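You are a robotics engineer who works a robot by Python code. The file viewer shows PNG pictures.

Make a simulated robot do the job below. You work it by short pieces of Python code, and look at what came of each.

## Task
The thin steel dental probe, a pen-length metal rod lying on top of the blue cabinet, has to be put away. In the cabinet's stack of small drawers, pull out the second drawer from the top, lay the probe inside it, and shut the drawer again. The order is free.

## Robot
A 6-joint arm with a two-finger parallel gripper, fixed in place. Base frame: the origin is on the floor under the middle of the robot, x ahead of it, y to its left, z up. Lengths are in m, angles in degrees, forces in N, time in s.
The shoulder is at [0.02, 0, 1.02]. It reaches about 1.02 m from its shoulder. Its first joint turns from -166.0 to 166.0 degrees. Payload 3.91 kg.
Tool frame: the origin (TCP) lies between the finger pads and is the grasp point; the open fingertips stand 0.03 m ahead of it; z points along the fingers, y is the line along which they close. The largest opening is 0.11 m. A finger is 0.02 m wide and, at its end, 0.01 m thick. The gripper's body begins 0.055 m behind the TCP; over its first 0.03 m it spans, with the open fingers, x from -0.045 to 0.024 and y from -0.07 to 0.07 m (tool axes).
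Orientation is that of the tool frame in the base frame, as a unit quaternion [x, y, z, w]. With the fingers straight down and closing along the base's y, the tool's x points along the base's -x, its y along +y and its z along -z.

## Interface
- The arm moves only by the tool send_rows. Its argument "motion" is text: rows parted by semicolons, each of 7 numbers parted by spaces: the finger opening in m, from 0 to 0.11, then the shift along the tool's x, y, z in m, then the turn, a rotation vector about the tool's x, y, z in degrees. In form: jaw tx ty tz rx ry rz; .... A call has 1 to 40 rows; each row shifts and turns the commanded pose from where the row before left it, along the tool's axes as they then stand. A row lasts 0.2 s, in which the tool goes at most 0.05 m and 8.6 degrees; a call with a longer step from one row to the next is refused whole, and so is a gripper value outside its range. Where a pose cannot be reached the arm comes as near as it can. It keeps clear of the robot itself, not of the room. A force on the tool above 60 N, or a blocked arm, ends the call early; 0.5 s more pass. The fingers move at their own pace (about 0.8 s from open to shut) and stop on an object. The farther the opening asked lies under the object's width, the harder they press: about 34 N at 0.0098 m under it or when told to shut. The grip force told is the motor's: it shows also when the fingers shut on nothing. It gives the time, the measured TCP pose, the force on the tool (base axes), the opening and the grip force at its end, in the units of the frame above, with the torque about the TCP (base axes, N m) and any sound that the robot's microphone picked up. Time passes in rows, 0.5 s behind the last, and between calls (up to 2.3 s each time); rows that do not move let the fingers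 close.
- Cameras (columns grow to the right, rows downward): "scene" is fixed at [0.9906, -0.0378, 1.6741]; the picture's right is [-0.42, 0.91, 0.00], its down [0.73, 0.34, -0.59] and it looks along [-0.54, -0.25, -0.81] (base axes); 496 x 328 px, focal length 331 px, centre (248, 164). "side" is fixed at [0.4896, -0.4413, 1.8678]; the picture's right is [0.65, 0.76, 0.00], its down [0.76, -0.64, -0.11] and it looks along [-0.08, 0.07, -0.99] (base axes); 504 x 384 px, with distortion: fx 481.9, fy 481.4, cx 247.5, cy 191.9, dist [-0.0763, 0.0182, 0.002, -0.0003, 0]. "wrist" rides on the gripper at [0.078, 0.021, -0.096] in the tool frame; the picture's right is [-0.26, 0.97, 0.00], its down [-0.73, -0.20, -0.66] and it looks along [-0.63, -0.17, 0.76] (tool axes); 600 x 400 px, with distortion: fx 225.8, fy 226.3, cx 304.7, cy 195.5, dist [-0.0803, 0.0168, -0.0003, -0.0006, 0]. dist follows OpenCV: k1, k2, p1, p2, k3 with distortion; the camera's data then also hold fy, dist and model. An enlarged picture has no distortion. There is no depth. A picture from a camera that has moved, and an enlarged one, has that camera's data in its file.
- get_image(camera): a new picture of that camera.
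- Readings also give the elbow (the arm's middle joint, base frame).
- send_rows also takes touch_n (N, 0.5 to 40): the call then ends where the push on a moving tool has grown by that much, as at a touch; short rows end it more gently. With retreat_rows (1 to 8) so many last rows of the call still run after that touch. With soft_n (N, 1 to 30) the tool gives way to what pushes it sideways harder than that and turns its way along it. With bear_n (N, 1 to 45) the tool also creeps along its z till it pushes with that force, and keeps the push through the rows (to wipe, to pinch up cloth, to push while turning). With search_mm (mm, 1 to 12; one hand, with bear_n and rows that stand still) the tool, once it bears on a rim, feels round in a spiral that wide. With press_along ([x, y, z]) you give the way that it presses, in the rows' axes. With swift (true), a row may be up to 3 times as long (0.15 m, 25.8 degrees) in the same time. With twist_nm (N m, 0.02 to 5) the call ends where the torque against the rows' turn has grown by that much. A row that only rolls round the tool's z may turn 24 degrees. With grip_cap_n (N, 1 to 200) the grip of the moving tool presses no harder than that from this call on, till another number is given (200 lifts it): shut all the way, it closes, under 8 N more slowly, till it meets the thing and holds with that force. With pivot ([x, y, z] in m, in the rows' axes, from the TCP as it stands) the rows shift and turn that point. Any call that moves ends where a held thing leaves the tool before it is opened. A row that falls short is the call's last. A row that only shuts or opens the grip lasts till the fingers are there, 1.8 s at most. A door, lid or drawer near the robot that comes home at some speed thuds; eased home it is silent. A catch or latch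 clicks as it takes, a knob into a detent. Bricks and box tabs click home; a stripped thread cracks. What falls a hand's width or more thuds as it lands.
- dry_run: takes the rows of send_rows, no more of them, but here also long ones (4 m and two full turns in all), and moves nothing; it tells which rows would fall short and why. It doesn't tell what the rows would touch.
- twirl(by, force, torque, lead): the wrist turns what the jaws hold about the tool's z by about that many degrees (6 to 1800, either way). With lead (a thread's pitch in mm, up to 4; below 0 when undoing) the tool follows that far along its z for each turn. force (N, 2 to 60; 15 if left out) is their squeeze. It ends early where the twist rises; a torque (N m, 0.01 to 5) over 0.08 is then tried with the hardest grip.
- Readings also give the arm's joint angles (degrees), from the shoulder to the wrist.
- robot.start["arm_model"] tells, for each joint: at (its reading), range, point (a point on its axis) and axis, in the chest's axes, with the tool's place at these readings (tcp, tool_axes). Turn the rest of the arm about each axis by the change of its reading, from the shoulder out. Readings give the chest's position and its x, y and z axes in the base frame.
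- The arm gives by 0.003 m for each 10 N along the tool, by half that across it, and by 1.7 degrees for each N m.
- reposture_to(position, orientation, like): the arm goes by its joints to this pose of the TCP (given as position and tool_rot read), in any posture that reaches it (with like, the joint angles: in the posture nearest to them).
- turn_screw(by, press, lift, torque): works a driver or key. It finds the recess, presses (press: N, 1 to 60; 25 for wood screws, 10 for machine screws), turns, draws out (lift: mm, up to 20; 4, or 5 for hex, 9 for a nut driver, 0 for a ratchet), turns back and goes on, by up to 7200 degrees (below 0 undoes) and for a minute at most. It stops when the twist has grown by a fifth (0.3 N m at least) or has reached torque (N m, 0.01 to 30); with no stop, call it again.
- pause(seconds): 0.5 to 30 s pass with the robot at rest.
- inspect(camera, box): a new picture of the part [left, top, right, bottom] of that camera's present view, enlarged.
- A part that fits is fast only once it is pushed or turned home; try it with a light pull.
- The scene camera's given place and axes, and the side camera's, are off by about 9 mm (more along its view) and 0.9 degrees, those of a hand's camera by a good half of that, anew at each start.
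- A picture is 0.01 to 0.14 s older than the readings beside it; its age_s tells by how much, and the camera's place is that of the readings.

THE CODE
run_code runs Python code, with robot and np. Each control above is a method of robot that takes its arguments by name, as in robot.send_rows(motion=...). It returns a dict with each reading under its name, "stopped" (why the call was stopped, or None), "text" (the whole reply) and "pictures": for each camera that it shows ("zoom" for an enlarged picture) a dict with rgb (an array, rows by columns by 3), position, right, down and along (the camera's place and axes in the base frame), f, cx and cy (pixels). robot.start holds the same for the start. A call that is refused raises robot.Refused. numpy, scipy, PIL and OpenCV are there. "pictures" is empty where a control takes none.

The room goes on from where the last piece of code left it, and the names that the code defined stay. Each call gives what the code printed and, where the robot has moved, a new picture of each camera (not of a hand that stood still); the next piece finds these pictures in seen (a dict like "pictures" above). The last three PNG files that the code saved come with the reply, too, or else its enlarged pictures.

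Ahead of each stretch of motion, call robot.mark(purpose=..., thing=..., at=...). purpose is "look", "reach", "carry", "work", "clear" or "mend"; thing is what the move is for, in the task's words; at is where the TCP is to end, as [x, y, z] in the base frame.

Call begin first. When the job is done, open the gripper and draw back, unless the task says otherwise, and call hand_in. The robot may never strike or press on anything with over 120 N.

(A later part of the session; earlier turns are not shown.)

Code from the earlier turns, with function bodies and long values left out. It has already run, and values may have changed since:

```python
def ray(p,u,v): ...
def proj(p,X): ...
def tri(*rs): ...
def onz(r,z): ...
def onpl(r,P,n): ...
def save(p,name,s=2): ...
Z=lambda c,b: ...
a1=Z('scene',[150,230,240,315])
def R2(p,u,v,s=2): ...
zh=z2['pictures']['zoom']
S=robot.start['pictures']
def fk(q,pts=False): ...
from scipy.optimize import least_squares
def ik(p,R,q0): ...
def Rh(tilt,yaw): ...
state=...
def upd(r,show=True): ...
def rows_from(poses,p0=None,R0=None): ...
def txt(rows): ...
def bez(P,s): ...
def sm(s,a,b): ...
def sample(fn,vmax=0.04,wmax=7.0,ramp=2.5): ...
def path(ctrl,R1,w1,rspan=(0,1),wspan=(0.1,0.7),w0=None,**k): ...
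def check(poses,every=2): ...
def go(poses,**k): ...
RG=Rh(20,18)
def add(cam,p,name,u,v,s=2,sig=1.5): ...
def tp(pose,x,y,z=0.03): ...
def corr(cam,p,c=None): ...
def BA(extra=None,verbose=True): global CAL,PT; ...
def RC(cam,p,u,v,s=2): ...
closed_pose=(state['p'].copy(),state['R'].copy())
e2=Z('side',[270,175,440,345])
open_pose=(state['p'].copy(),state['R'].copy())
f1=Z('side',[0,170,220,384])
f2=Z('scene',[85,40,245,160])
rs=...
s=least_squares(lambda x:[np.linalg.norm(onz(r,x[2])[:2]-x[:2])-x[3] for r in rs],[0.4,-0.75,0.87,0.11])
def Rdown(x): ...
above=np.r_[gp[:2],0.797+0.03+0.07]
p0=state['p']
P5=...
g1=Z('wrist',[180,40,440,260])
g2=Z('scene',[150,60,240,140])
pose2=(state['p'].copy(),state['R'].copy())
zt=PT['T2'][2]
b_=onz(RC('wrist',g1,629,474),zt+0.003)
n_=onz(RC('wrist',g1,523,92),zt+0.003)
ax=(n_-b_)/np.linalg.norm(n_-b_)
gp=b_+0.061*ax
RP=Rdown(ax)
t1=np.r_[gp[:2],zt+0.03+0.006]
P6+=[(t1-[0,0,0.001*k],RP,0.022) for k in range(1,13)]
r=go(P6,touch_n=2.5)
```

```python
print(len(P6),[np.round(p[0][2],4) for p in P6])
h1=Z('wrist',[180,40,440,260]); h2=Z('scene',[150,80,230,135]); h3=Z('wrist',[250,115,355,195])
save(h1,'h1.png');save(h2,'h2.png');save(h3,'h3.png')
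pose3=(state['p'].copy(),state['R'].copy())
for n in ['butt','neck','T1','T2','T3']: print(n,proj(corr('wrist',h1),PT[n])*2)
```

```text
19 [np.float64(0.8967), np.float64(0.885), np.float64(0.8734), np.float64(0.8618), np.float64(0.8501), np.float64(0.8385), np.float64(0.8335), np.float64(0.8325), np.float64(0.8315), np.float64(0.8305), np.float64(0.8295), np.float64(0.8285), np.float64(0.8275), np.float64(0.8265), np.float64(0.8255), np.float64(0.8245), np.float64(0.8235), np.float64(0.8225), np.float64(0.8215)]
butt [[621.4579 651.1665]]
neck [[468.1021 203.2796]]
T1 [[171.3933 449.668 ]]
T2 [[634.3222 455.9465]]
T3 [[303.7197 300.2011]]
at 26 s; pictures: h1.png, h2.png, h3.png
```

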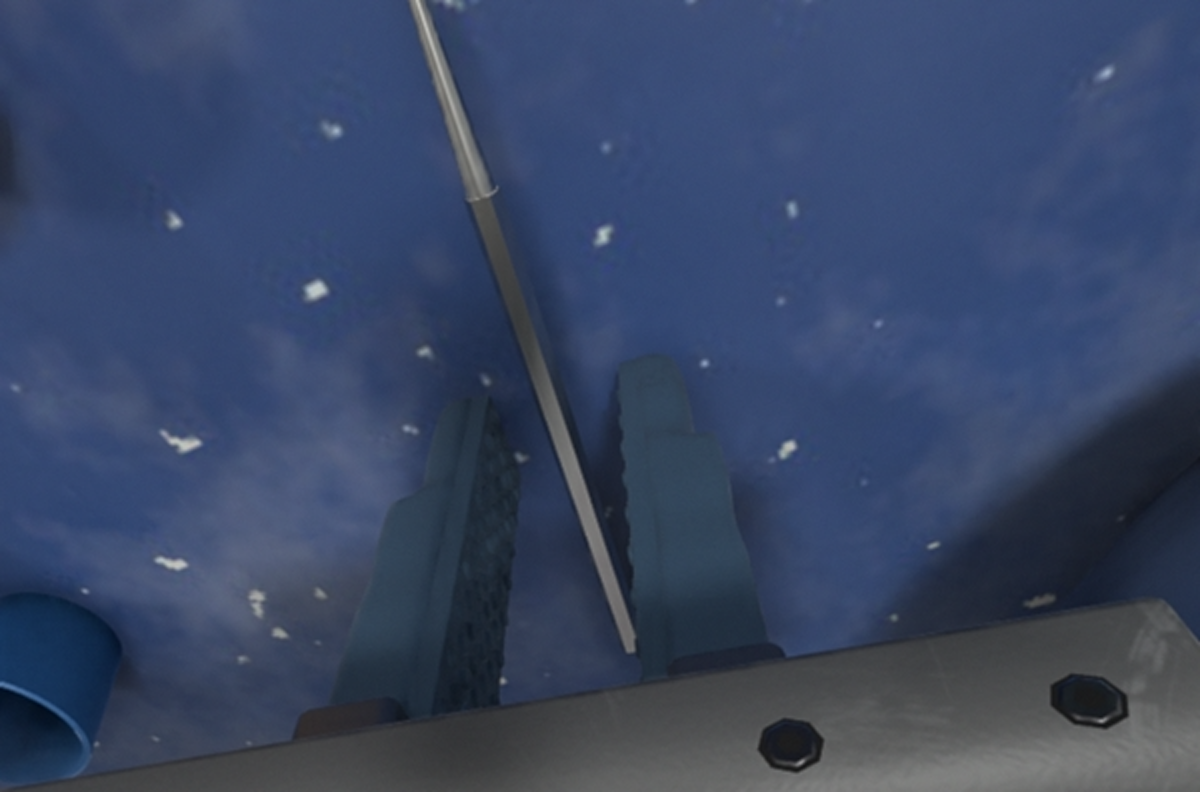

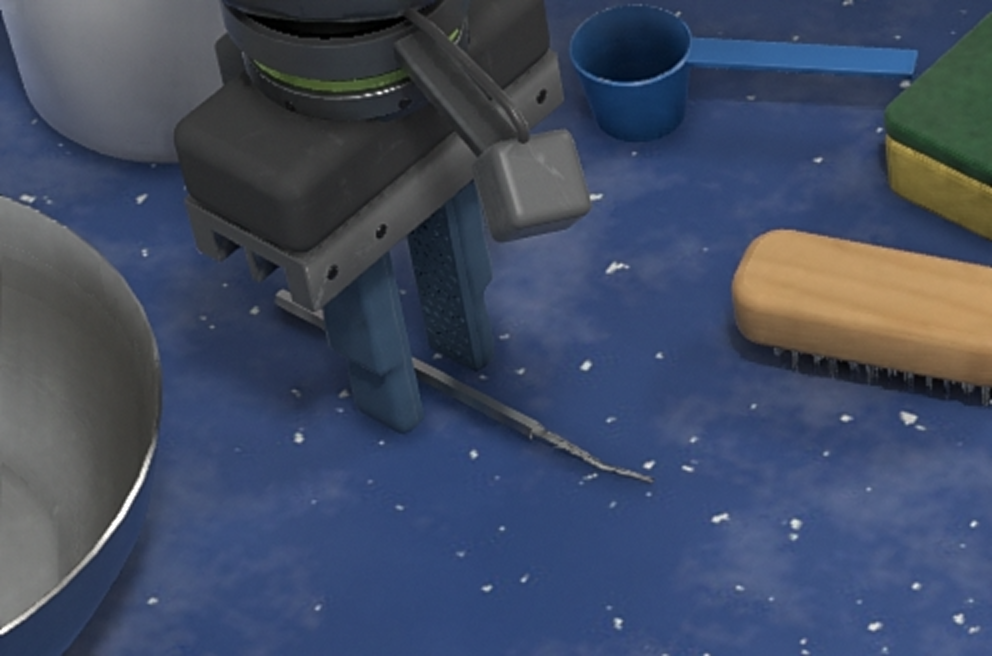

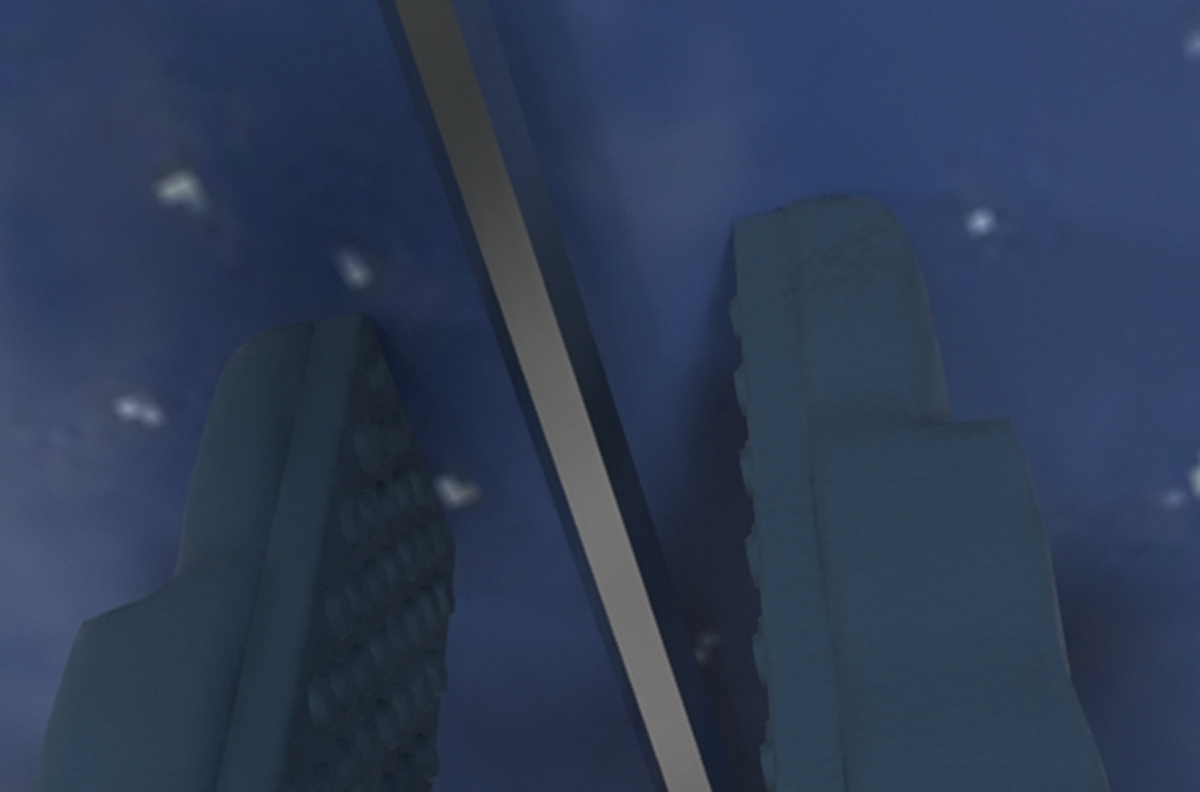

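```python
robot.mark(purpose='reach',thing='dental probe',at=state['p'].tolist())
r=upd(robot.send_rows(motion='0 0 0 0 0 0 0'));state['w']=0
h1=Z('wrist',[180,0,440,260]); h2=Z('scene',[150,80,230,135])
save(h1,'h1.png');save(h2,'h2.png')
RD=Rdown([-1,0])
place=np.array([0.715,-0.277,0.575])
print(ik(place,RD,[20,70,0,50,0,50,-20]))
p0=state['p']
ab=place+[0,0,0.13]
P7=path([p0+[0,0,0.14],p0+[0.03,0.10,0.22],[0.50,-0.25,1.0],ab+[-0.01,0.02,0.22],ab+[0,0,0.12],ab],RD,0,rspan=(0.08,0.8),vmax=0.04)
check(P7,1)
```

```text
time: 26.5
position: [0.2799, -0.6279, 0.8308]
tool_rot: [0.766, 0.643, -0.002, 0.002]
contact_force: [-0.3, 1.1, -0.4]
mean force: [0.18, -0.13, -0.1]
wrist_torque: [-0.01, 0.0, 0.02]
width: 0.0042
gripper_force: 34.1
joint angles: [67.6, 59.3, 0.0, 60.6, 0.0, 59.8, 32.3]
elbow: [0.1523, -0.3221, 1.2618]
joints allow a turn about the tool's z of: [140.0, -200.0]
chest position: [-0.0003, 0.0006, 1.0208]
chest axes: [[1.0, 0.0, 0.0], [0.0, 1.0, 0.0], [0.0, 0.0, 1.0]]
(array([ 21.7668,  95.3679,   0.    ,  25.5482,  -0.0041,  59.078 ,
       -21.7686]), np.float64(2.3149573454999643e-10))
0 [ 0.28   -0.6276  0.8426] 0.0 [67. 58.  0. 60. -0. 61. 33.] 0.0 wrist [ 0.2801 -0.6264  1.0476]
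1 [ 0.2813 -0.6241  0.8699] 0.0 [67. 56.  0. 60. -0. 63. 33.] 0.0 wrist [ 0.2814 -0.6229  1.0749]
2 [ 0.2871 -0.6111  0.9065] 0.0 [66. 52.  0. 62. -0. 66. 33.] 0.0 wrist [ 0.2872 -0.6099  1.1115]
3 [ 0.2988 -0.5889  0.9367] 0.0 [65. 48.  0. 64. -0. 67. 32.] 0.0 wrist [ 0.2988 -0.5878  1.1417]
4 [ 0.3158 -0.561   0.9584] 0.0 [62. 45.  0. 67. -0. 68. 29.] 0.0 wrist [ 0.3158 -0.5599  1.1634]
5 [ 0.3366 -0.5307  0.9727] 0.0 [59. 42.  0. 70. -0. 68. 26.] 0.0 wrist [ 0.3365 -0.5297  1.1777]
6 [ 0.359  -0.5014  0.9809] 0.0 [56. 40.  0. 72. -0. 68. 22.] 0.0 wrist [ 0.3589 -0.5005  1.1859]
7 [ 0.3819 -0.474   0.9848] 0.0 [53. 38.  0. 74. -0. 68. 19.] 0.0 wrist [ 0.3817 -0.4731  1.1898]
8 [ 0.4055 -0.4482  0.9857] 0.0 [49. 38.  0. 75. -0. 67. 15.] 0.0 wrist [ 0.4053 -0.4474  1.1907]
9 [ 0.4297 -0.4237  0.9841] 0.0 [46. 38.  0. 75. -0. 67. 12.] 0.0 wrist [ 0.4294 -0.4231  1.1891]
10 [ 0.4545 -0.4007  0.9804] 0.0 [43. 38.  0. 75. -0. 67.  8.] 0.0 wrist [ 0.4543 -0.4001  1.1854]
11 [ 0.48   -0.379   0.9746] 0.0 [39. 39.  0. 74. -0. 66.  4.] 0.0 wrist [ 0.4798 -0.3785  1.1796]
12 [ 0.5062 -0.3586  0.9669] 0.0 [36. 40.  0. 73. -0. 66.  0.] 0.0 wrist [ 0.506  -0.3582  1.1719]
13 [ 0.5333 -0.3396  0.9569] 0.0 [34. 43.  0. 71. -0. 66. -4.] 0.0 wrist [ 0.5331 -0.3393  1.1619]
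14 [ 0.5613 -0.3221  0.9444] 0.0 [31. 45.  0. 69. -0. 66. -8.] 0.0 wrist [ 0.5612 -0.3219  1.1494]
15 [ 0.5908 -0.3061  0.9286] 0.0 [ 28.  48.   0.  65.  -0.  66. -12.] 0.0 wrist [ 0.5907 -0.3059  1.1336]
16 [ 0.6214 -0.2922  0.9083] 0.0 [ 26.  52.   0.  61.  -0.  66. -17.] 0.0 wrist [ 0.6213 -0.2921  1.1133]
17 [ 0.6505 -0.282   0.8837] 0.0 [ 24.  57.   0.  56.  -0.  67. -20.] 0.0 wrist [ 0.6504 -0.282   1.0887]
18 [ 0.6761 -0.2759  0.8545] 0.0 [ 23.  62.   0.  51.  -0.  67. -22.] 0.0 wrist [ 0.6761 -0.2759  1.0595]
19 [ 0.696  -0.2738  0.8206] 0.0 [ 22.  67.   0.  46.  -0.  67. -22.] 0.0 wrist [ 0.696  -0.2739  1.0256]
20 [ 0.7084 -0.2746  0.7833] 0.0 [ 22.  72.   0.  43.  -0.  66. -22.] 0.0 wrist [ 0.7085 -0.2746  0.9883]
21 [ 0.7139 -0.2762  0.7444] 0.0 [ 22.  76.   0.  40.  -0.  64. -22.] 0.0 wrist [ 0.7139 -0.2762  0.9494]
22 [ 0.7149 -0.2769  0.7168] 0.0 [ 22.  79.   0.  38.  -0.  63. -22.] 0.0 wrist [ 0.715  -0.277   0.9218]
23 [ 0.715 -0.277  0.705] 0.0 [ 22.  80.   0.  38.  -0.  62. -22.] 0.0 wrist [ 0.715 -0.277  0.91 ]
at 27 s; pictures: scene, wrist, side, h1.png, h2.png
```

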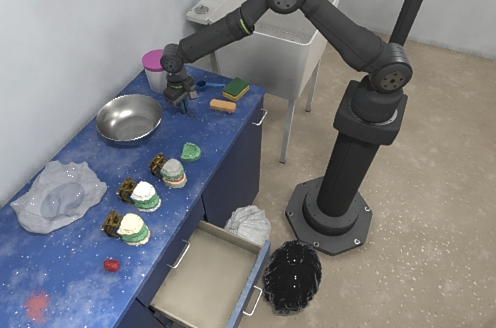

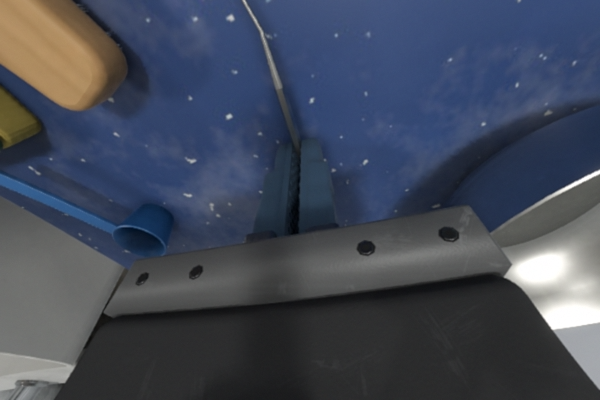

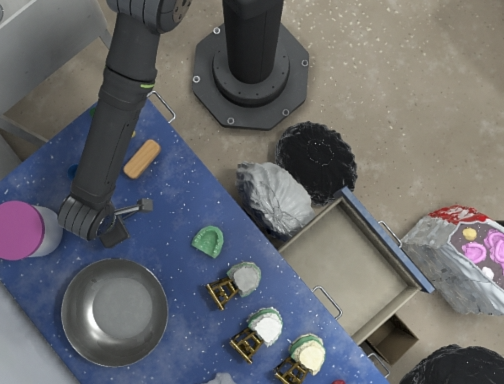

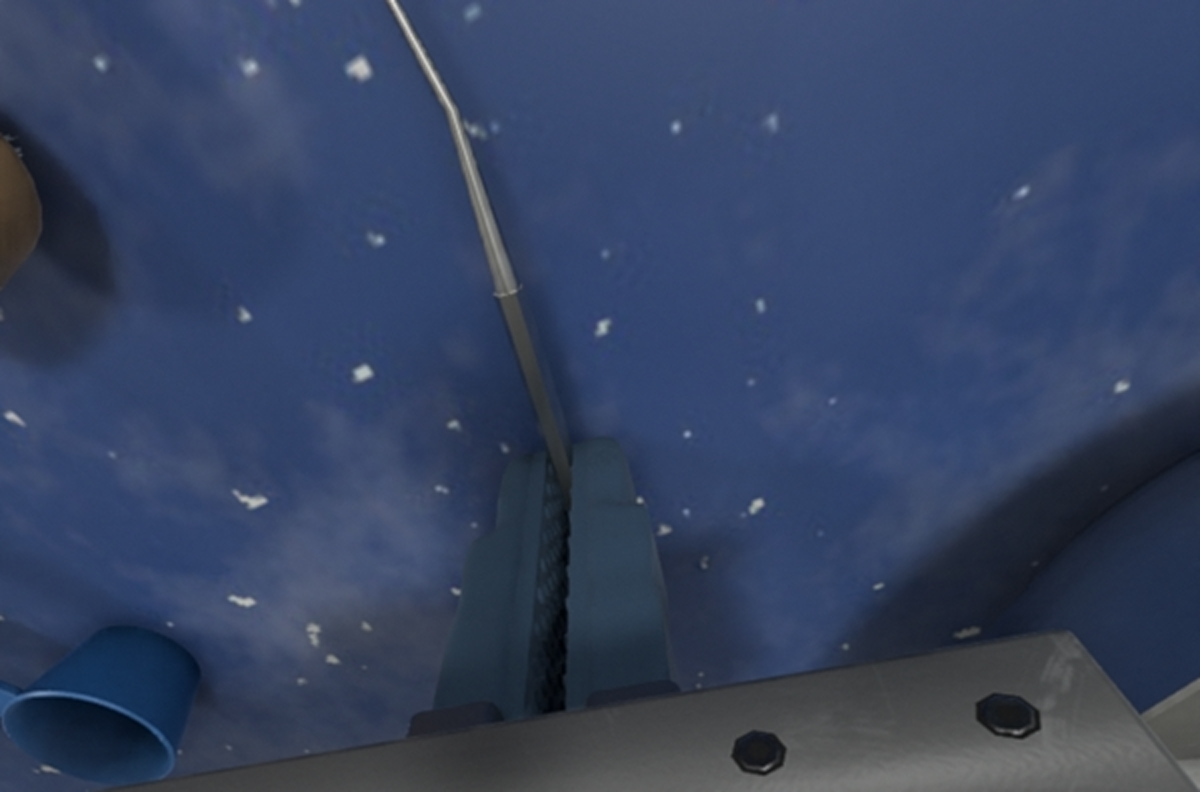

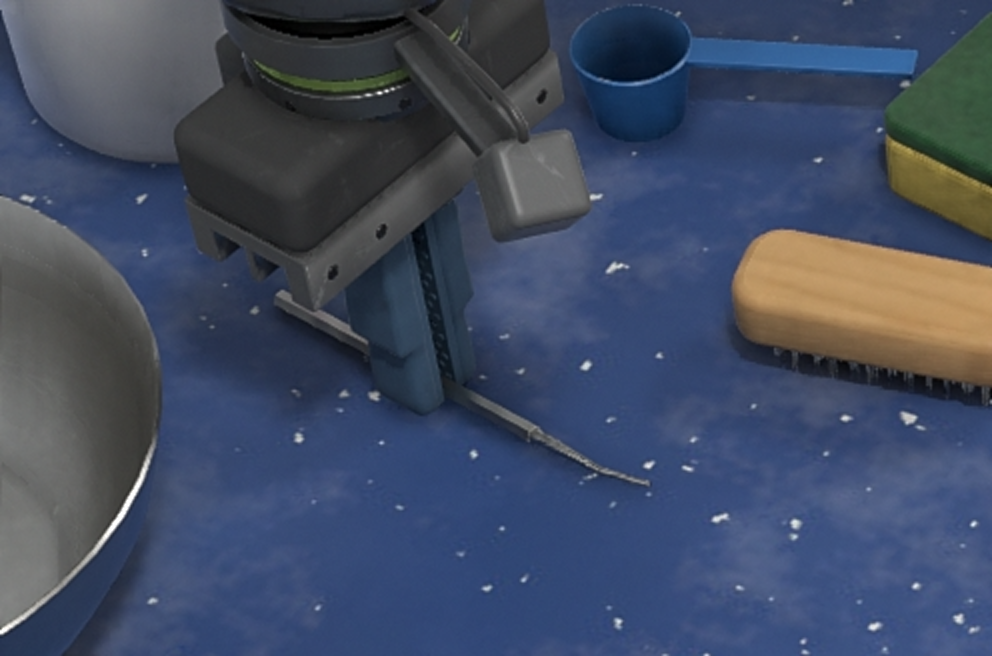

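```python
place=np.array([0.705,-0.275,0.575]); ab=place+[0,0,0.125]
P7=path([p0+[0,0,0.14],p0+[0.03,0.10,0.21],[0.50,-0.25,0.99],ab+[-0.01,0.02,0.22],ab+[0,0,0.12],ab],RD,0,rspan=(0.08,0.8),vmax=0.038,ramp=3.5)
robot.mark(purpose='carry',thing='dental probe',at=place.tolist())
r=go(P7)
i1=Z('scene',[140,200,300,328]); i2=Z('side',[270,175,440,345])
save(i1,'i1.png');save(i2,'i2.png')
```

```text
time: 32.0
position: [0.7029, -0.274, 0.7018]
tool_rot: [-0.003, 1.0, 0.002, 0.0]
contact_force: [0.2, 0.7, 0.5]
wrist_torque: [0.01, 0.0, 0.01]
width: 0.0042
gripper_force: 34.4
joint angles: [21.9, 78.3, 0.0, 41.9, 0.2, 59.8, -22.3]
elbow: [0.3997, -0.1534, 1.1352]
joints allow a turn about the tool's z of: [190.0, -150.0]
chest position: [-0.0003, 0.0006, 1.0208]
chest axes: [[1.0, 0.0, 0.0], [0.0, 1.0, 0.0], [0.0, 0.0, 1.0]]
at 32 s; pictures: scene, wrist, side, i1.png, i2.png
```

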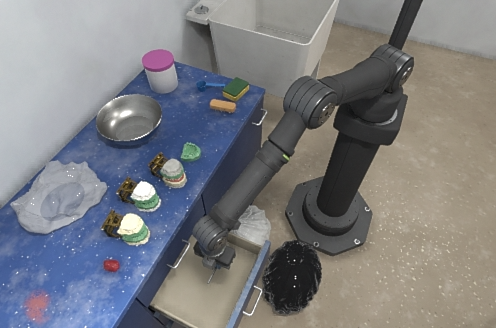

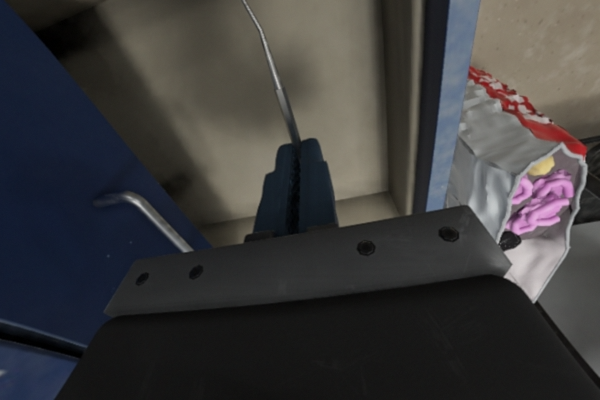

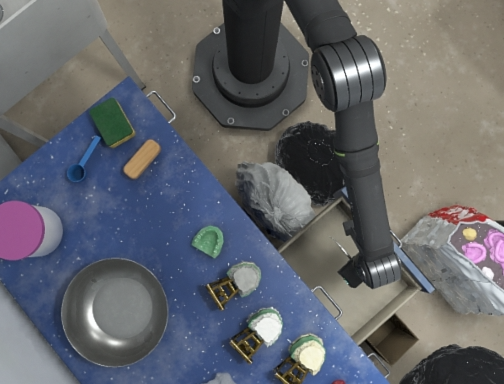

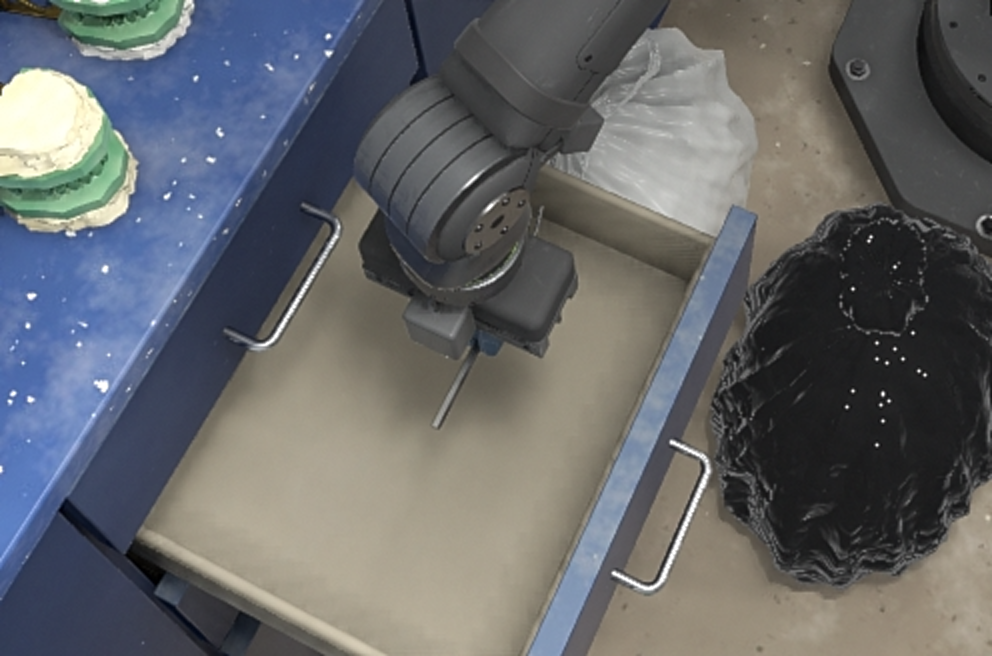

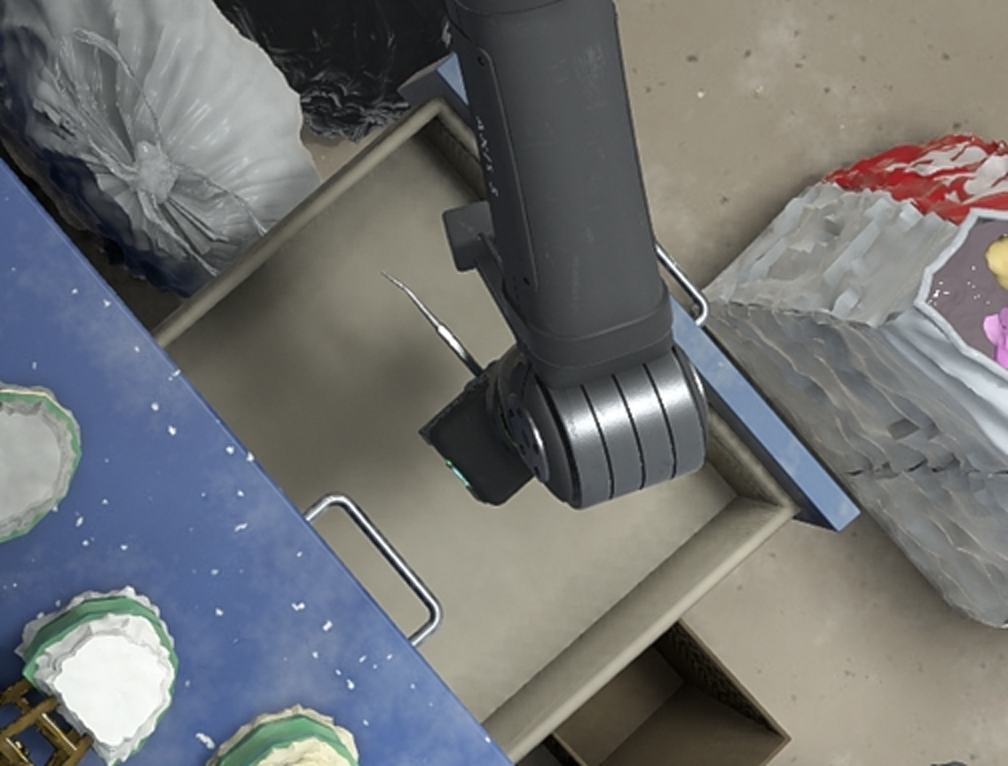

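```python
w=corr('wrist',seen['wrist'])
print(tri(ray(w,389,191),RC('side',e2,737,496)))
for z in (0.52,0.53,0.54,0.55,0.56): print(z,onz(ray(w,389,191),z),onz(ray(w,200,225),z),onz(RC('side',e2,737,496),z),onz(RC('side',e2,482,722),z))
print('handle1',onz(ray(w,160,222),0.6985),onz(ray(w,190,251),0.6985))
```

```text
(array([ 0.8732, -0.1812,  0.536 ]), [0.0031706797872341876, 0.0031706797872340735])
0.52 [ 0.8885 -0.1737  0.52  ] [ 0.8872 -0.5189  0.52  ] [ 0.878  -0.1813  0.52  ] [ 0.8774 -0.393   0.52  ]
0.53 [ 0.879  -0.1764  0.53  ] [ 0.8778 -0.5091  0.53  ] [ 0.8751 -0.1833  0.53  ] [ 0.8746 -0.3933  0.53  ]
0.54 [ 0.8695 -0.179   0.54  ] [ 0.8683 -0.4992  0.54  ] [ 0.8723 -0.1852  0.54  ] [ 0.8717 -0.3937  0.54  ]
0.55 [ 0.86   -0.1817  0.55  ] [ 0.8589 -0.4894  0.55  ] [ 0.8694 -0.1871  0.55  ] [ 0.8688 -0.394   0.55  ]
0.56 [ 0.8505 -0.1844  0.56  ] [ 0.8495 -0.4795  0.56  ] [ 0.8665 -0.1891  0.56  ] [ 0.8659 -0.3944  0.56  ]
handle1 [ 0.7095 -0.3687  0.6985] [ 0.7436 -0.3678  0.6985]
at 32 s; pictures: none, as the robot has not moved
```

```python
robot.mark(purpose='carry',thing='dental probe',at=[0.703,-0.274,0.567])
xy=state['p'][:2].copy();Rk=state['R'].copy()
r=go(path([np.r_[xy,0.587]],Rk,0,vmax=0.025,ramp=2.5))
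assert r['stopped'] is None and np.linalg.norm(r['contact_force'])<3
p=state['p'].copy();Rk=state['R'].copy()
zs=np.cumsum([0.003]*2+[0.0015]*20)
r=go([(p-[0,0,z],Rk,0) for z in zs],touch_n=2.5)
i1=Z('scene',[160,230,260,320]); i2=Z('side',[300,210,400,310])
save(i1,'i1.png');save(i2,'i2.png')
```

```text
time: 33.9
position: [0.7025, -0.2736, 0.5856]
tool_rot: [-0.003, 1.0, 0.002, 0.0]
contact_force: [0.6, 0.5, -0.6]
wrist_torque: [0.03, -0.01, -0.01]
width: 0.0042
gripper_force: 33.8
joint angles: [21.9, 91.4, 0.0, 32.7, 0.2, 56.0, -22.4]
elbow: [0.4099, -0.1553, 1.0376]
joints allow a turn about the tool's z of: [190.0, -150.0]
chest position: [-0.0003, 0.0006, 1.0208]
chest axes: [[1.0, 0.0, 0.0], [0.0, 1.0, 0.0], [0.0, 0.0, 1.0]]
time: 36.6
position: [0.7026, -0.2735, 0.5698]
tool_rot: [-0.003, 1.0, 0.002, 0.0]
contact_force: [-0.2, -0.2, 0.6]
wrist_torque: [-0.03, -0.06, -0.01]
width: 0.0042
gripper_force: 33.8
joint angles: [21.9, 93.7, 0.0, 30.3, 0.3, 56.1, -22.3]
elbow: [0.4128, -0.1601, 1.0236]
joints allow a turn about the tool's z of: [190.0, -150.0]
chest position: [-0.0003, 0.0006, 1.0208]
chest axes: [[1.0, 0.0, 0.0], [0.0, 1.0, 0.0], [0.0, 0.0, 1.0]]
stopped in row 11: the force on the tool changed by as much as was asked; the commanded pose now lies on the row's line, as far along as the tool got
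at 37 s; pictures: scene, wrist, side, i1.png, i2.png
```

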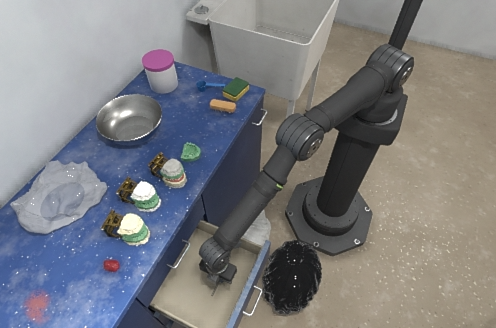

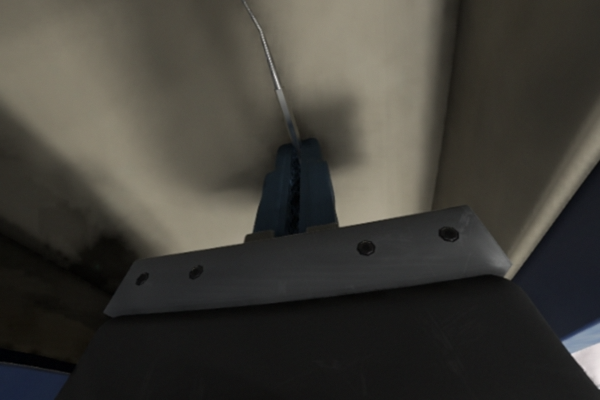

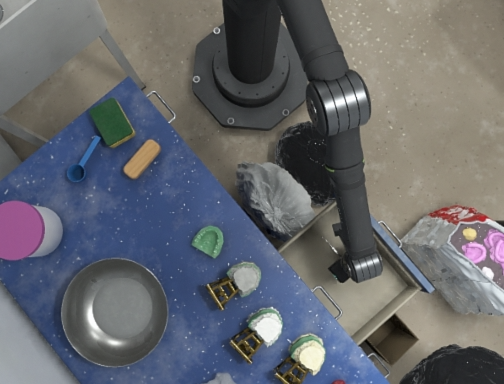

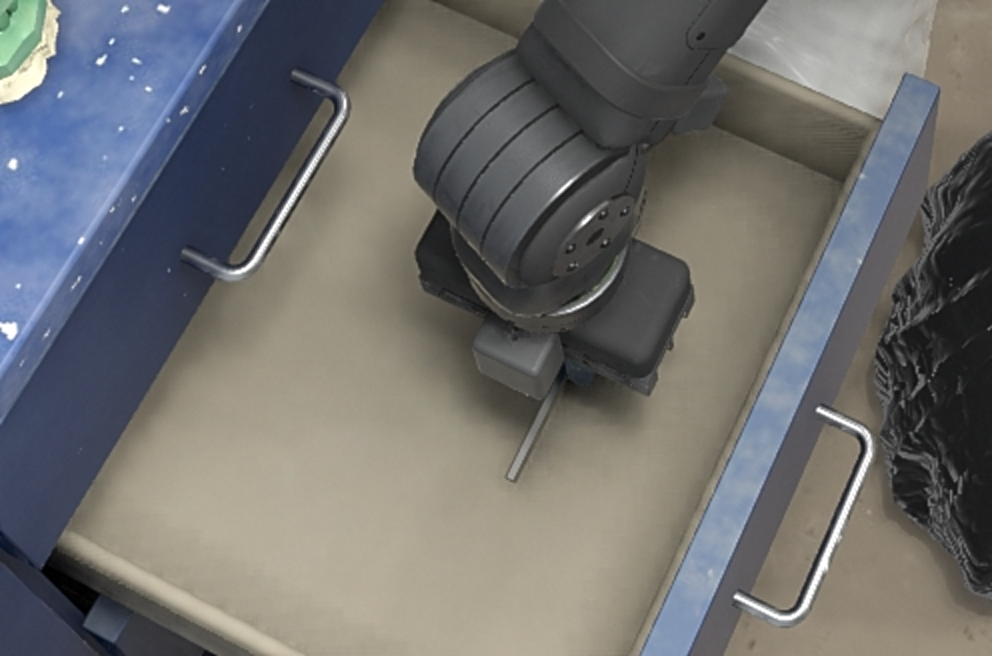

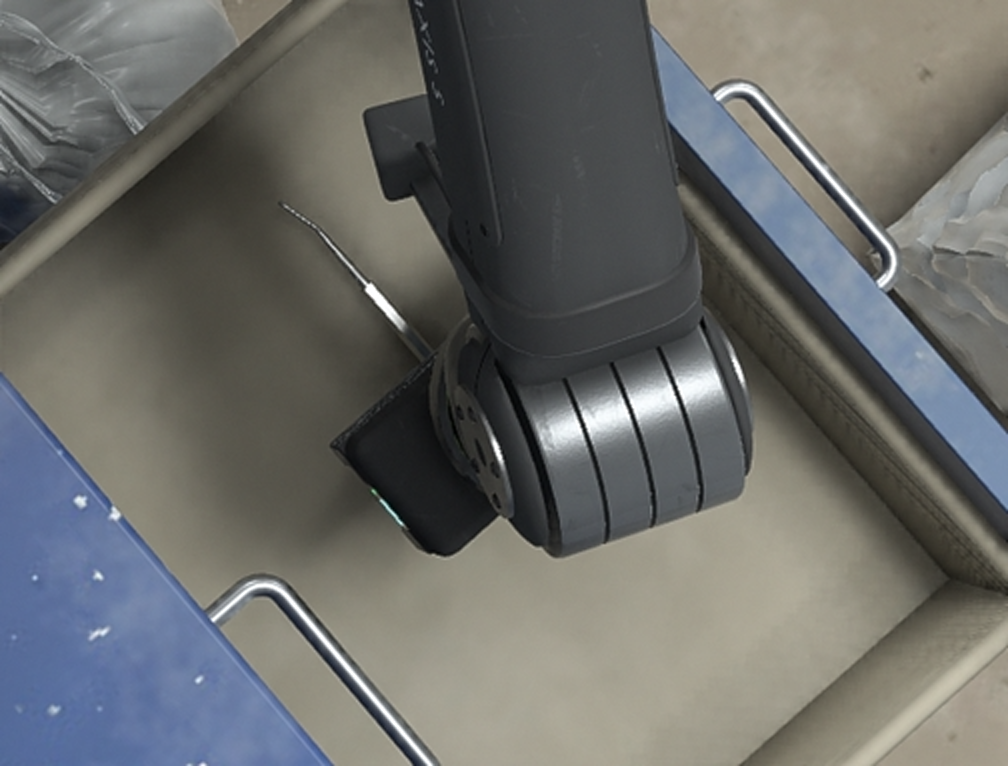

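```python
boxes={'front':([0.552,-0.176,0.51],[0.894,-0.156,0.646]),'h2':([0.68,-0.157,0.567],[0.78,-0.123,0.576]),'h1':([0.68,-0.41,0.694],[0.78,-0.366,0.703]),'cab':([0,-1,0],[1.4,-0.40,0.80]),'wall':([0.565,-0.4,0.53],[0.582,-0.17,0.615])}
def gpts(w):
    g=lambda a,b,n=5:np.stack(np.meshgrid(*[np.linspace(a[i],b[i],n) for i in range(3)]),-1).reshape(-1,3)
    return np.vstack([g([-.01,w/2,-.055],[.01,w/2+.013,.03],7),g([-.01,-w/2-.013,-.055],[.01,-w/2,.03],7),g([-.05,-.07,-.11],[.024,.07,-.055]),g([.06,0,-.115],[.1,.04,-.078]),g([-.055,-.055,-.26],[.055,.055,-.11])])
def clear(poses):
    for i,(p,R,w) in enumerate(poses):
        X=p+gpts(w)@R.T
        print(i,p,{k:round(float(np.linalg.norm(np.maximum(0,np.maximum(np.array(a)-X,X-np.array(b))),axis=1).min()),3) for k,(a,b) in boxes.items()})
G2=np.array([0.726,open_pose[0][1],0.5772])
pre2=G2-0.04*RG[:,2]
def mk():
    p0=state['p']
    return path([p0+[0,0,0.14],p0+[-0.01,0.0,0.24],[0.69,-0.06,0.76],pre2-0.085*RG[:,2],pre2],RG,0.03,w0=0.03,rspan=(0.15,0.9),vmax=0.035)
P8=mk();clear(P8);check(P8)
```

```text
0 [ 0.7026 -0.2735  0.5799] {'front': 0.027, 'h2': 0.075, 'h1': 0.022, 'cab': 0.056, 'wall': 0.048}
1 [ 0.7024 -0.2733  0.6036] {'front': 0.03, 'h2': 0.088, 'h1': 0.022, 'cab': 0.056, 'wall': 0.07}
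2 [ 0.7017 -0.2714  0.6373] {'front': 0.053, 'h2': 0.092, 'h1': 0.024, 'cab': 0.058, 'wall': 0.102}
3 [ 0.7006 -0.2658  0.6706] {'front': 0.062, 'h2': 0.103, 'h1': 0.037, 'cab': 0.064, 'wall': 0.111}
4 [ 0.6989 -0.2532  0.7018] {'front': 0.056, 'h2': 0.117, 'h1': 0.072, 'cab': 0.079, 'wall': 0.12}
5 [ 0.6971 -0.2321  0.7247] {'front': 0.056, 'h2': 0.126, 'h1': 0.101, 'cab': 0.106, 'wall': 0.13}
6 [ 0.6957 -0.2106  0.7348] {'front': 0.054, 'h2': 0.127, 'h1': 0.12, 'cab': 0.135, 'wall': 0.134}
7 [ 0.6946 -0.1894  0.7379] {'front': 0.053, 'h2': 0.124, 'h1': 0.14, 'cab': 0.164, 'wall': 0.134}
8 [ 0.6938 -0.1683  0.7363] {'front': 0.05, 'h2': 0.12, 'h1': 0.159, 'cab': 0.192, 'wall': 0.132}
9 [ 0.6932 -0.1472  0.731 ] {'front': 0.046, 'h2': 0.114, 'h1': 0.179, 'cab': 0.212, 'wall': 0.131}
10 [ 0.6929 -0.1264  0.7222] {'front': 0.045, 'h2': 0.104, 'h1': 0.198, 'cab': 0.232, 'wall': 0.131}
11 [ 0.6929 -0.106   0.7101] {'front': 0.049, 'h2': 0.093, 'h1': 0.218, 'cab': 0.252, 'wall': 0.133}
12 [ 0.6933 -0.0863  0.6941] {'front': 0.055, 'h2': 0.082, 'h1': 0.238, 'cab': 0.272, 'wall': 0.136}
13 [ 0.6945 -0.068   0.6729] {'front': 0.059, 'h2': 0.07, 'h1': 0.257, 'cab': 0.291, 'wall': 0.141}
14 [ 0.6975 -0.0539  0.6435] {'front': 0.063, 'h2': 0.059, 'h1': 0.275, 'cab': 0.306, 'wall': 0.144}
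15 [ 0.7038 -0.0554  0.611 ] {'front': 0.061, 'h2': 0.044, 'h1': 0.28, 'cab': 0.305, 'wall': 0.143}
16 [ 0.7105 -0.0704  0.5944] {'front': 0.046, 'h2': 0.028, 'h1': 0.27, 'cab': 0.29, 'wall': 0.141}
17 [ 0.7136 -0.0791  0.5902] {'front': 0.038, 'h2': 0.019, 'h1': 0.263, 'cab': 0.282, 'wall': 0.132}
0 [ 0.7026 -0.2735  0.5799] 0.03 [ 22.  92.   0.  31.   0.  56. -22.] 0.0 wrist [ 0.7026 -0.2744  0.7849]
2 [ 0.7017 -0.2714  0.6373] 0.03 [ 22.  85.   0.  38.   0.  57. -22.] 0.0 wrist [ 0.7017 -0.2723  0.8423]
4 [ 0.6989 -0.2532  0.7018] 0.03 [ 20.  76.   0.  47.  -3.  56. -19.] 0.0 wrist [ 0.6967 -0.2446  0.9066]
6 [ 0.6957 -0.2106  0.7348] 0.03 [ 13.  69.   0.  58. -19.  47.  -4.] 0.0 wrist [ 0.6823 -0.1579  0.9324]
8 [ 0.6938 -0.1683  0.7363] 0.03 [  6.  68.   0.  65. -40.  44.  18.] 0.0 wrist [ 0.6679 -0.0731  0.916 ]
10 [ 0.6929 -0.1264  0.7222] 0.03 [ -0.  71.   0.  67. -60.  48.  38.] 0.0 wrist [0.6543 0.0056 0.8743]
12 [ 0.6933 -0.0863  0.6941] 0.03 [ -7.  77.   0.  64. -74.  57.  52.] 0.0 wrist [0.6426 0.0748 0.8103]
14 [ 0.6975 -0.0539  0.6435] 0.03 [-12.  89.   0.  56. -83.  68.  58.] 0.0 wrist [0.6361 0.1266 0.719 ]
16 [ 0.7105 -0.0704  0.5944] 0.03 [-10.  97.   0.  46. -85.  70.  57.] 0.0 wrist [0.6471 0.1128 0.6611]
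17 [ 0.7136 -0.0791  0.5902] 0.03 [ -9.  98.   0.  45. -86.  69.  57.] 0.0 wrist [0.6503 0.1041 0.6569]
at 37 s; pictures: none, as the robot has not moved
```

```python
robot.mark(purpose='clear',thing='dental probe',at=state['p'].tolist())
r=upd(robot.send_rows(motion='0.03 0 0 0 0 0 0'),False);state['w']=0.03
print(r['width'],r['position'],r['contact_force'])
assert r['width']>0.026
robot.mark(purpose='reach',thing='handle of the second drawer from the top',at=G2.tolist())
r=go(mk())
i1=Z('scene',[160,230,280,328]); i2=Z('side',[300,190,430,320])
save(i1,'i1.png');save(i2,'i2.png')
print(pre2)
```

```text
0.0305 [0.7026, -0.2735, 0.5697] [-0.4, -0.5, -0.4]
time: 41.4
position: [0.7138, -0.0792, 0.5879]
tool_rot: [-0.09, 0.809, -0.567, 0.129]
contact_force: [0.6, 0.6, -0.4]
wrist_torque: [0.01, -0.03, 0.0]
width: 0.0305
gripper_force: 0.0
joint angles: [-9.4, 98.1, 0.0, 44.5, -85.7, 69.3, 56.7]
elbow: [0.4343, 0.0675, 0.9888]
joints allow a turn about the tool's z of: [110.0, -230.0]
chest position: [-0.0003, 0.0006, 1.0208]
chest axes: [[1.0, 0.0, 0.0], [0.0, 1.0, 0.0], [0.0, 0.0, 1.0]]
[ 0.7136 -0.0791  0.5902]
at 41 s; pictures: scene, wrist, side, i1.png, i2.png
```

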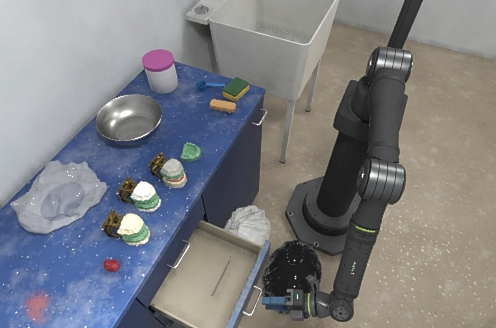

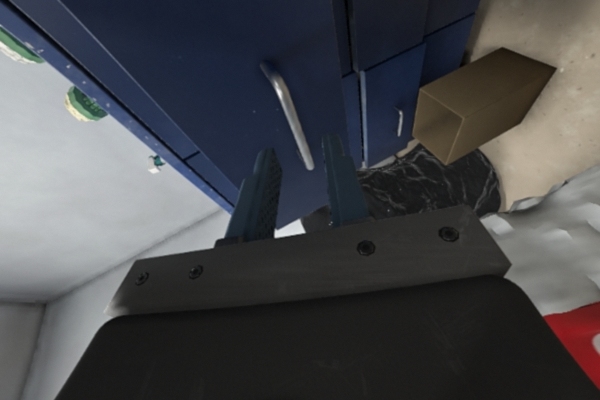

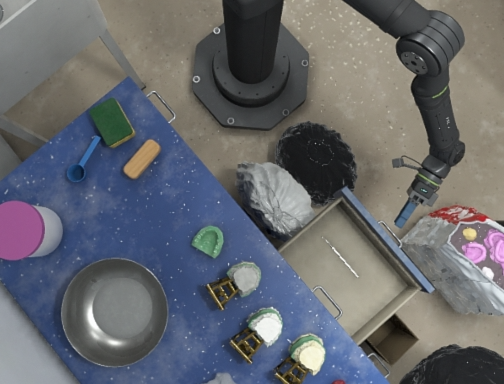

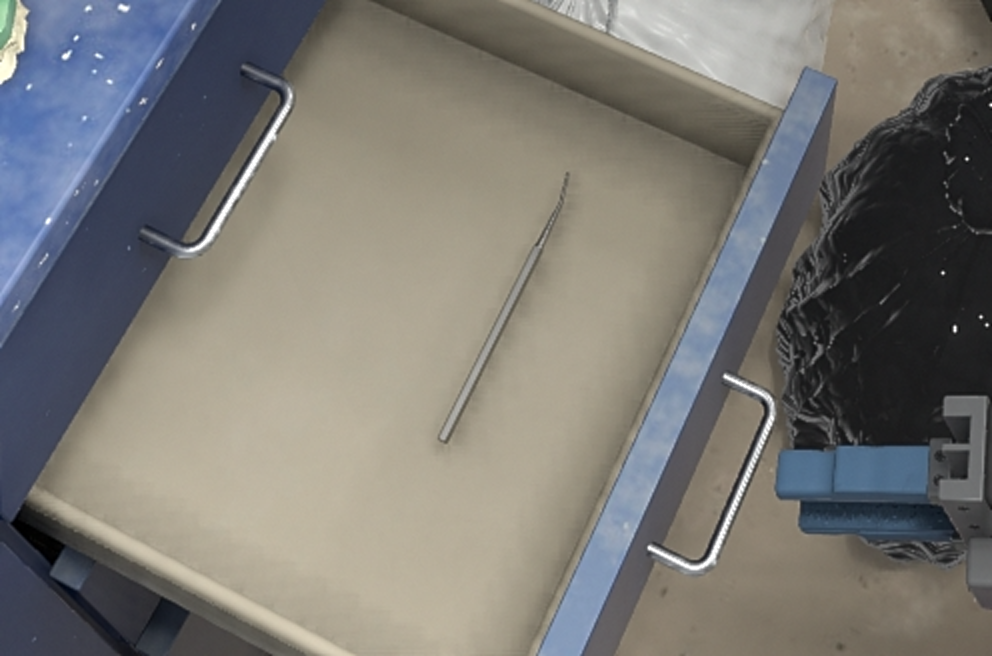

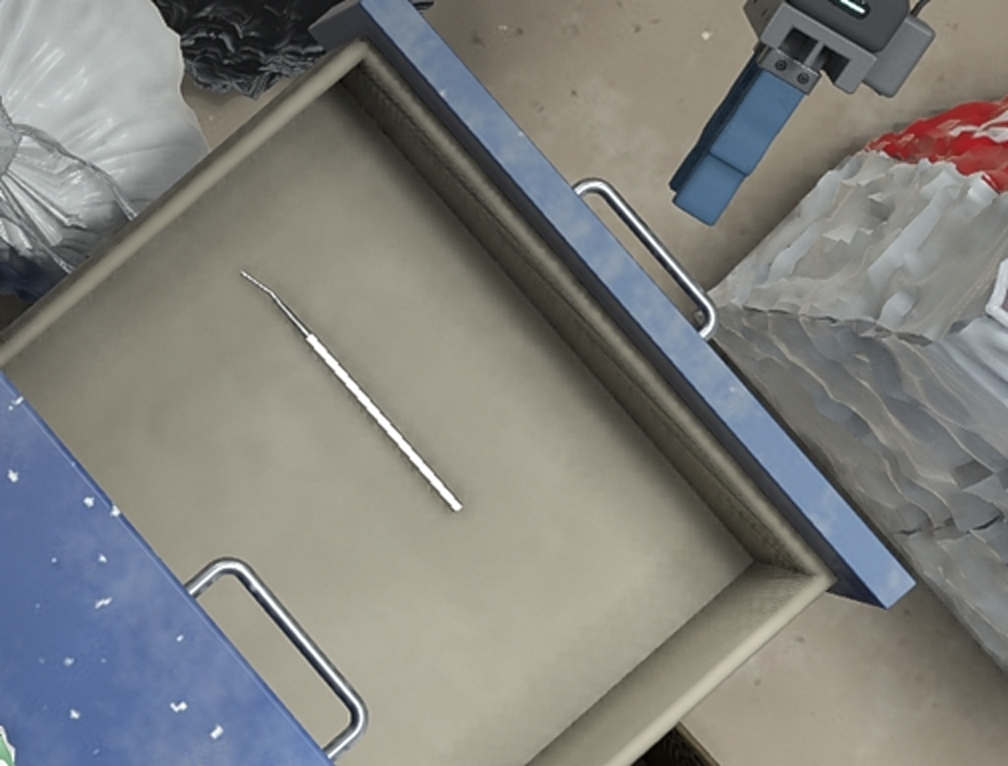

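```python
robot.mark(purpose='reach',thing='handle of the second drawer from the top',at=G2.tolist())
P9=path([G2],state['R'],0.03,vmax=0.014,ramp=1.5)
P9.append((P9[-1][0],P9[-1][1],0.0))
r=go(P9)
assert r['stopped'] is None and 0.005<r['width']<0.009
yc=closed_pose[0][1]+(state['p'][1]-open_pose[0][1])
robot.mark(purpose='work',thing='second drawer from the top',at=[float(state['p'][0]),float(yc),float(state['p'][2])])
t=state['p'].copy();t[1]=yc+0.012
r=go(path([t],state['R'],0,vmax=0.02,ramp=4),soft_n=10)
assert r['stopped'] is None
p=state['p'].copy();Rk=state['R'].copy();d=p[1]-yc
ys=np.cumsum([0.003]*2+[0.0015]*20);ys=ys[ys<d+0.006]
r=go([(p-[0,y,0],Rk,0) for y in ys],touch_n=9)
print(yc)
j1=Z('scene',[150,230,240,315]);save(j1,'j1.png')
```

```text
time: 43.3
position: [0.7245, -0.1141, 0.5784]
tool_rot: [-0.09, 0.809, -0.566, 0.13]
contact_force: [0.4, 1.1, -0.5]
wrist_torque: [0.04, -0.06, 0.0]
width: 0.0068
gripper_force: 34.5
joint angles: [-6.2, 100.2, 0.0, 41.1, -87.7, 67.3, 55.3]
elbow: [0.4373, 0.0386, 0.9738]
joints allow a turn about the tool's z of: [110.0, -220.0]
chest position: [-0.0002, 0.0006, 1.0208]
chest axes: [[1.0, 0.0, -0.0001], [0.0, 1.0, 0.0], [0.0001, 0.0, 1.0]]
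time: 46.9
position: [0.7251, -0.3531, 0.5765]
tool_rot: [-0.089, 0.809, -0.565, 0.131]
contact_force: [5.8, 1.9, -1.7]
wrist_torque: [0.11, -0.3, 0.23]
width: 0.0069
gripper_force: 34.2
joint angles: [14.9, 102.1, 0.0, 35.9, -102.8, 53.2, 53.1]
elbow: [0.4222, -0.1074, 0.9632]
joints allow a turn about the tool's z of: [120.0, -220.0]
chest position: [-0.0, 0.0005, 1.0208]
chest axes: [[1.0, 0.0, -0.0003], [0.0, 1.0, 0.0001], [0.0003, -0.0001, 1.0]]
time: 49.2
position: [0.7244, -0.3636, 0.5769]
tool_rot: [-0.09, 0.81, -0.564, 0.132]
contact_force: [4.1, 3.0, 0.3]
wrist_torque: [0.1, 0.05, -0.15]
width: 0.0068
gripper_force: 33.9
joint angles: [15.8, 102.3, 0.0, 35.2, -103.2, 52.3, 52.7]
elbow: [0.421, -0.1098, 0.9585]
joints allow a turn about the tool's z of: [120.0, -220.0]
chest position: [-0.0001, 0.0006, 1.0208]
chest axes: [[1.0, 0.0, -0.0002], [0.0, 1.0, 0.0], [0.0002, 0.0, 1.0]]
stopped in row 9: the force on the tool changed by as much as was asked; the commanded pose now lies on the row's line, as far along as the tool got
-0.36419999999999997
at 49 s; pictures: scene, wrist, side, j1.png
```

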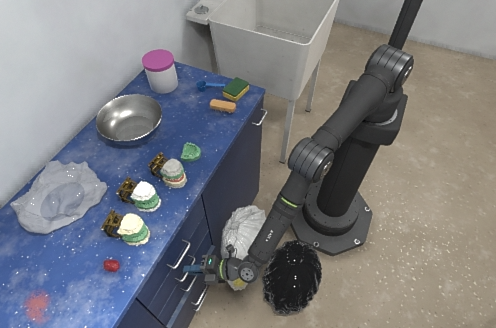

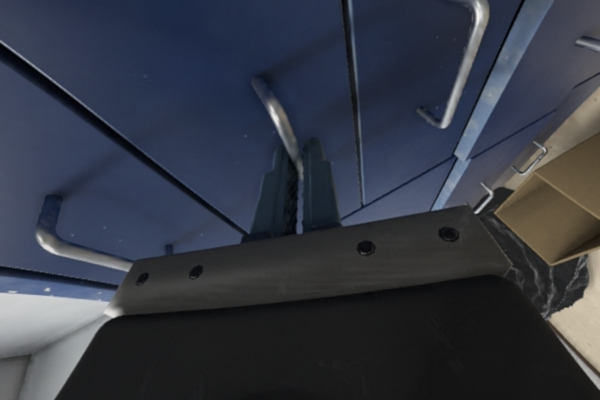

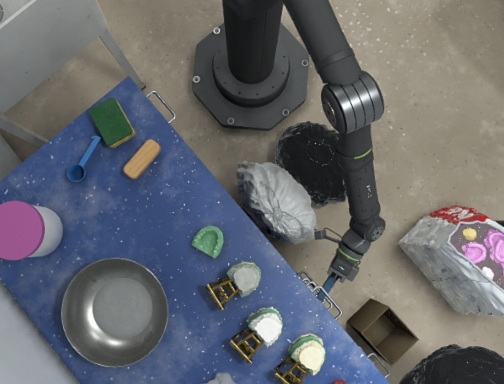

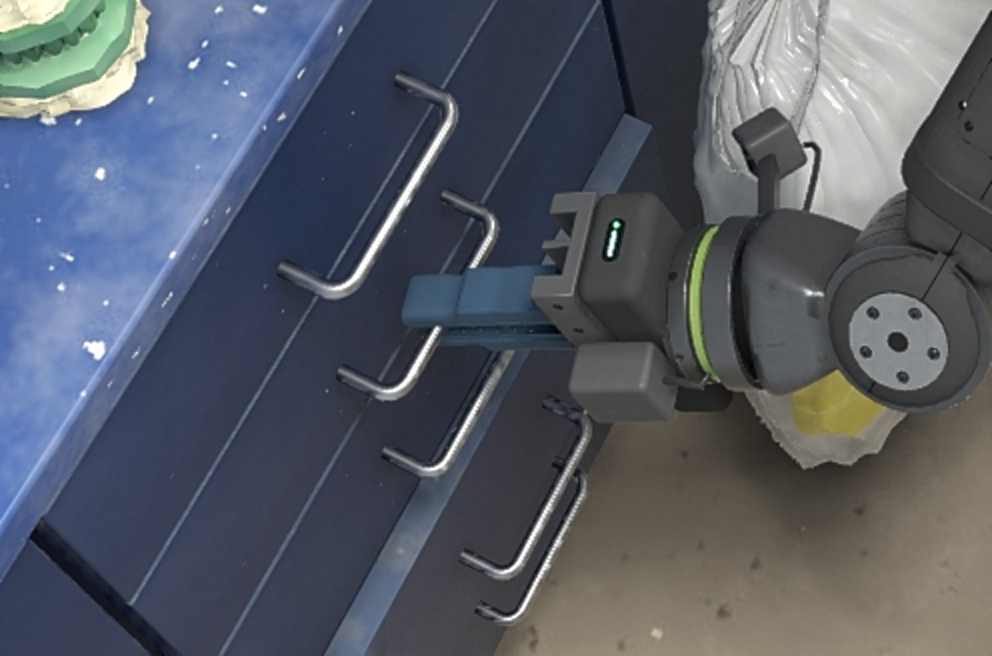

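```python
p0=state['p'].copy();end=p0+[-0.055,0.14,0.08]
robot.mark(purpose='clear',thing='handle of the second drawer from the top',at=end.tolist())
r=upd(robot.send_rows(motion='0.027 0 0 0 0 0 0'),False);state['w']=0.027
assert r['width']>0.023
r=go(path([p0-0.07*RG[:,2],end],state['R'],0.07,wspan=(0.25,0.9),vmax=0.03))
k1=Z('scene',[150,230,240,315]);k2=Z('side',[280,250,370,340])
save(np.hstack([a1['rgb'],k1['rgb']]),'k1.png',1.5);save(np.hstack([zh['rgb'],k2['rgb']]),'k2.png',1.5)
sd=robot.get_image(camera='side')['pictures']['side']['rgb']
save(np.clip(np.abs(sd.astype(int)-S['side']['rgb'])*3,0,255),'k3.png',1.5)
```

```text
time: 52.3
position: [0.6703, -0.2226, 0.6582]
tool_rot: [-0.089, 0.81, -0.565, 0.13]
contact_force: [0.8, -0.4, 0.2]
wrist_torque: [0.04, 0.02, -0.01]
width: 0.0693
gripper_force: 0.0
joint angles: [3.9, 84.8, 0.0, 65.6, -100.4, 62.2, 65.7]
elbow: [0.439, -0.0282, 1.0841]
joints allow a turn about the tool's z of: [100.0, -230.0]
chest position: [-0.0003, 0.0006, 1.0208]
chest axes: [[1.0, 0.0, 0.0], [0.0, 1.0, 0.0], [0.0, 0.0, 1.0]]
at 52 s; pictures: scene, wrist, side, k1.png, k2.png, k3.png
```

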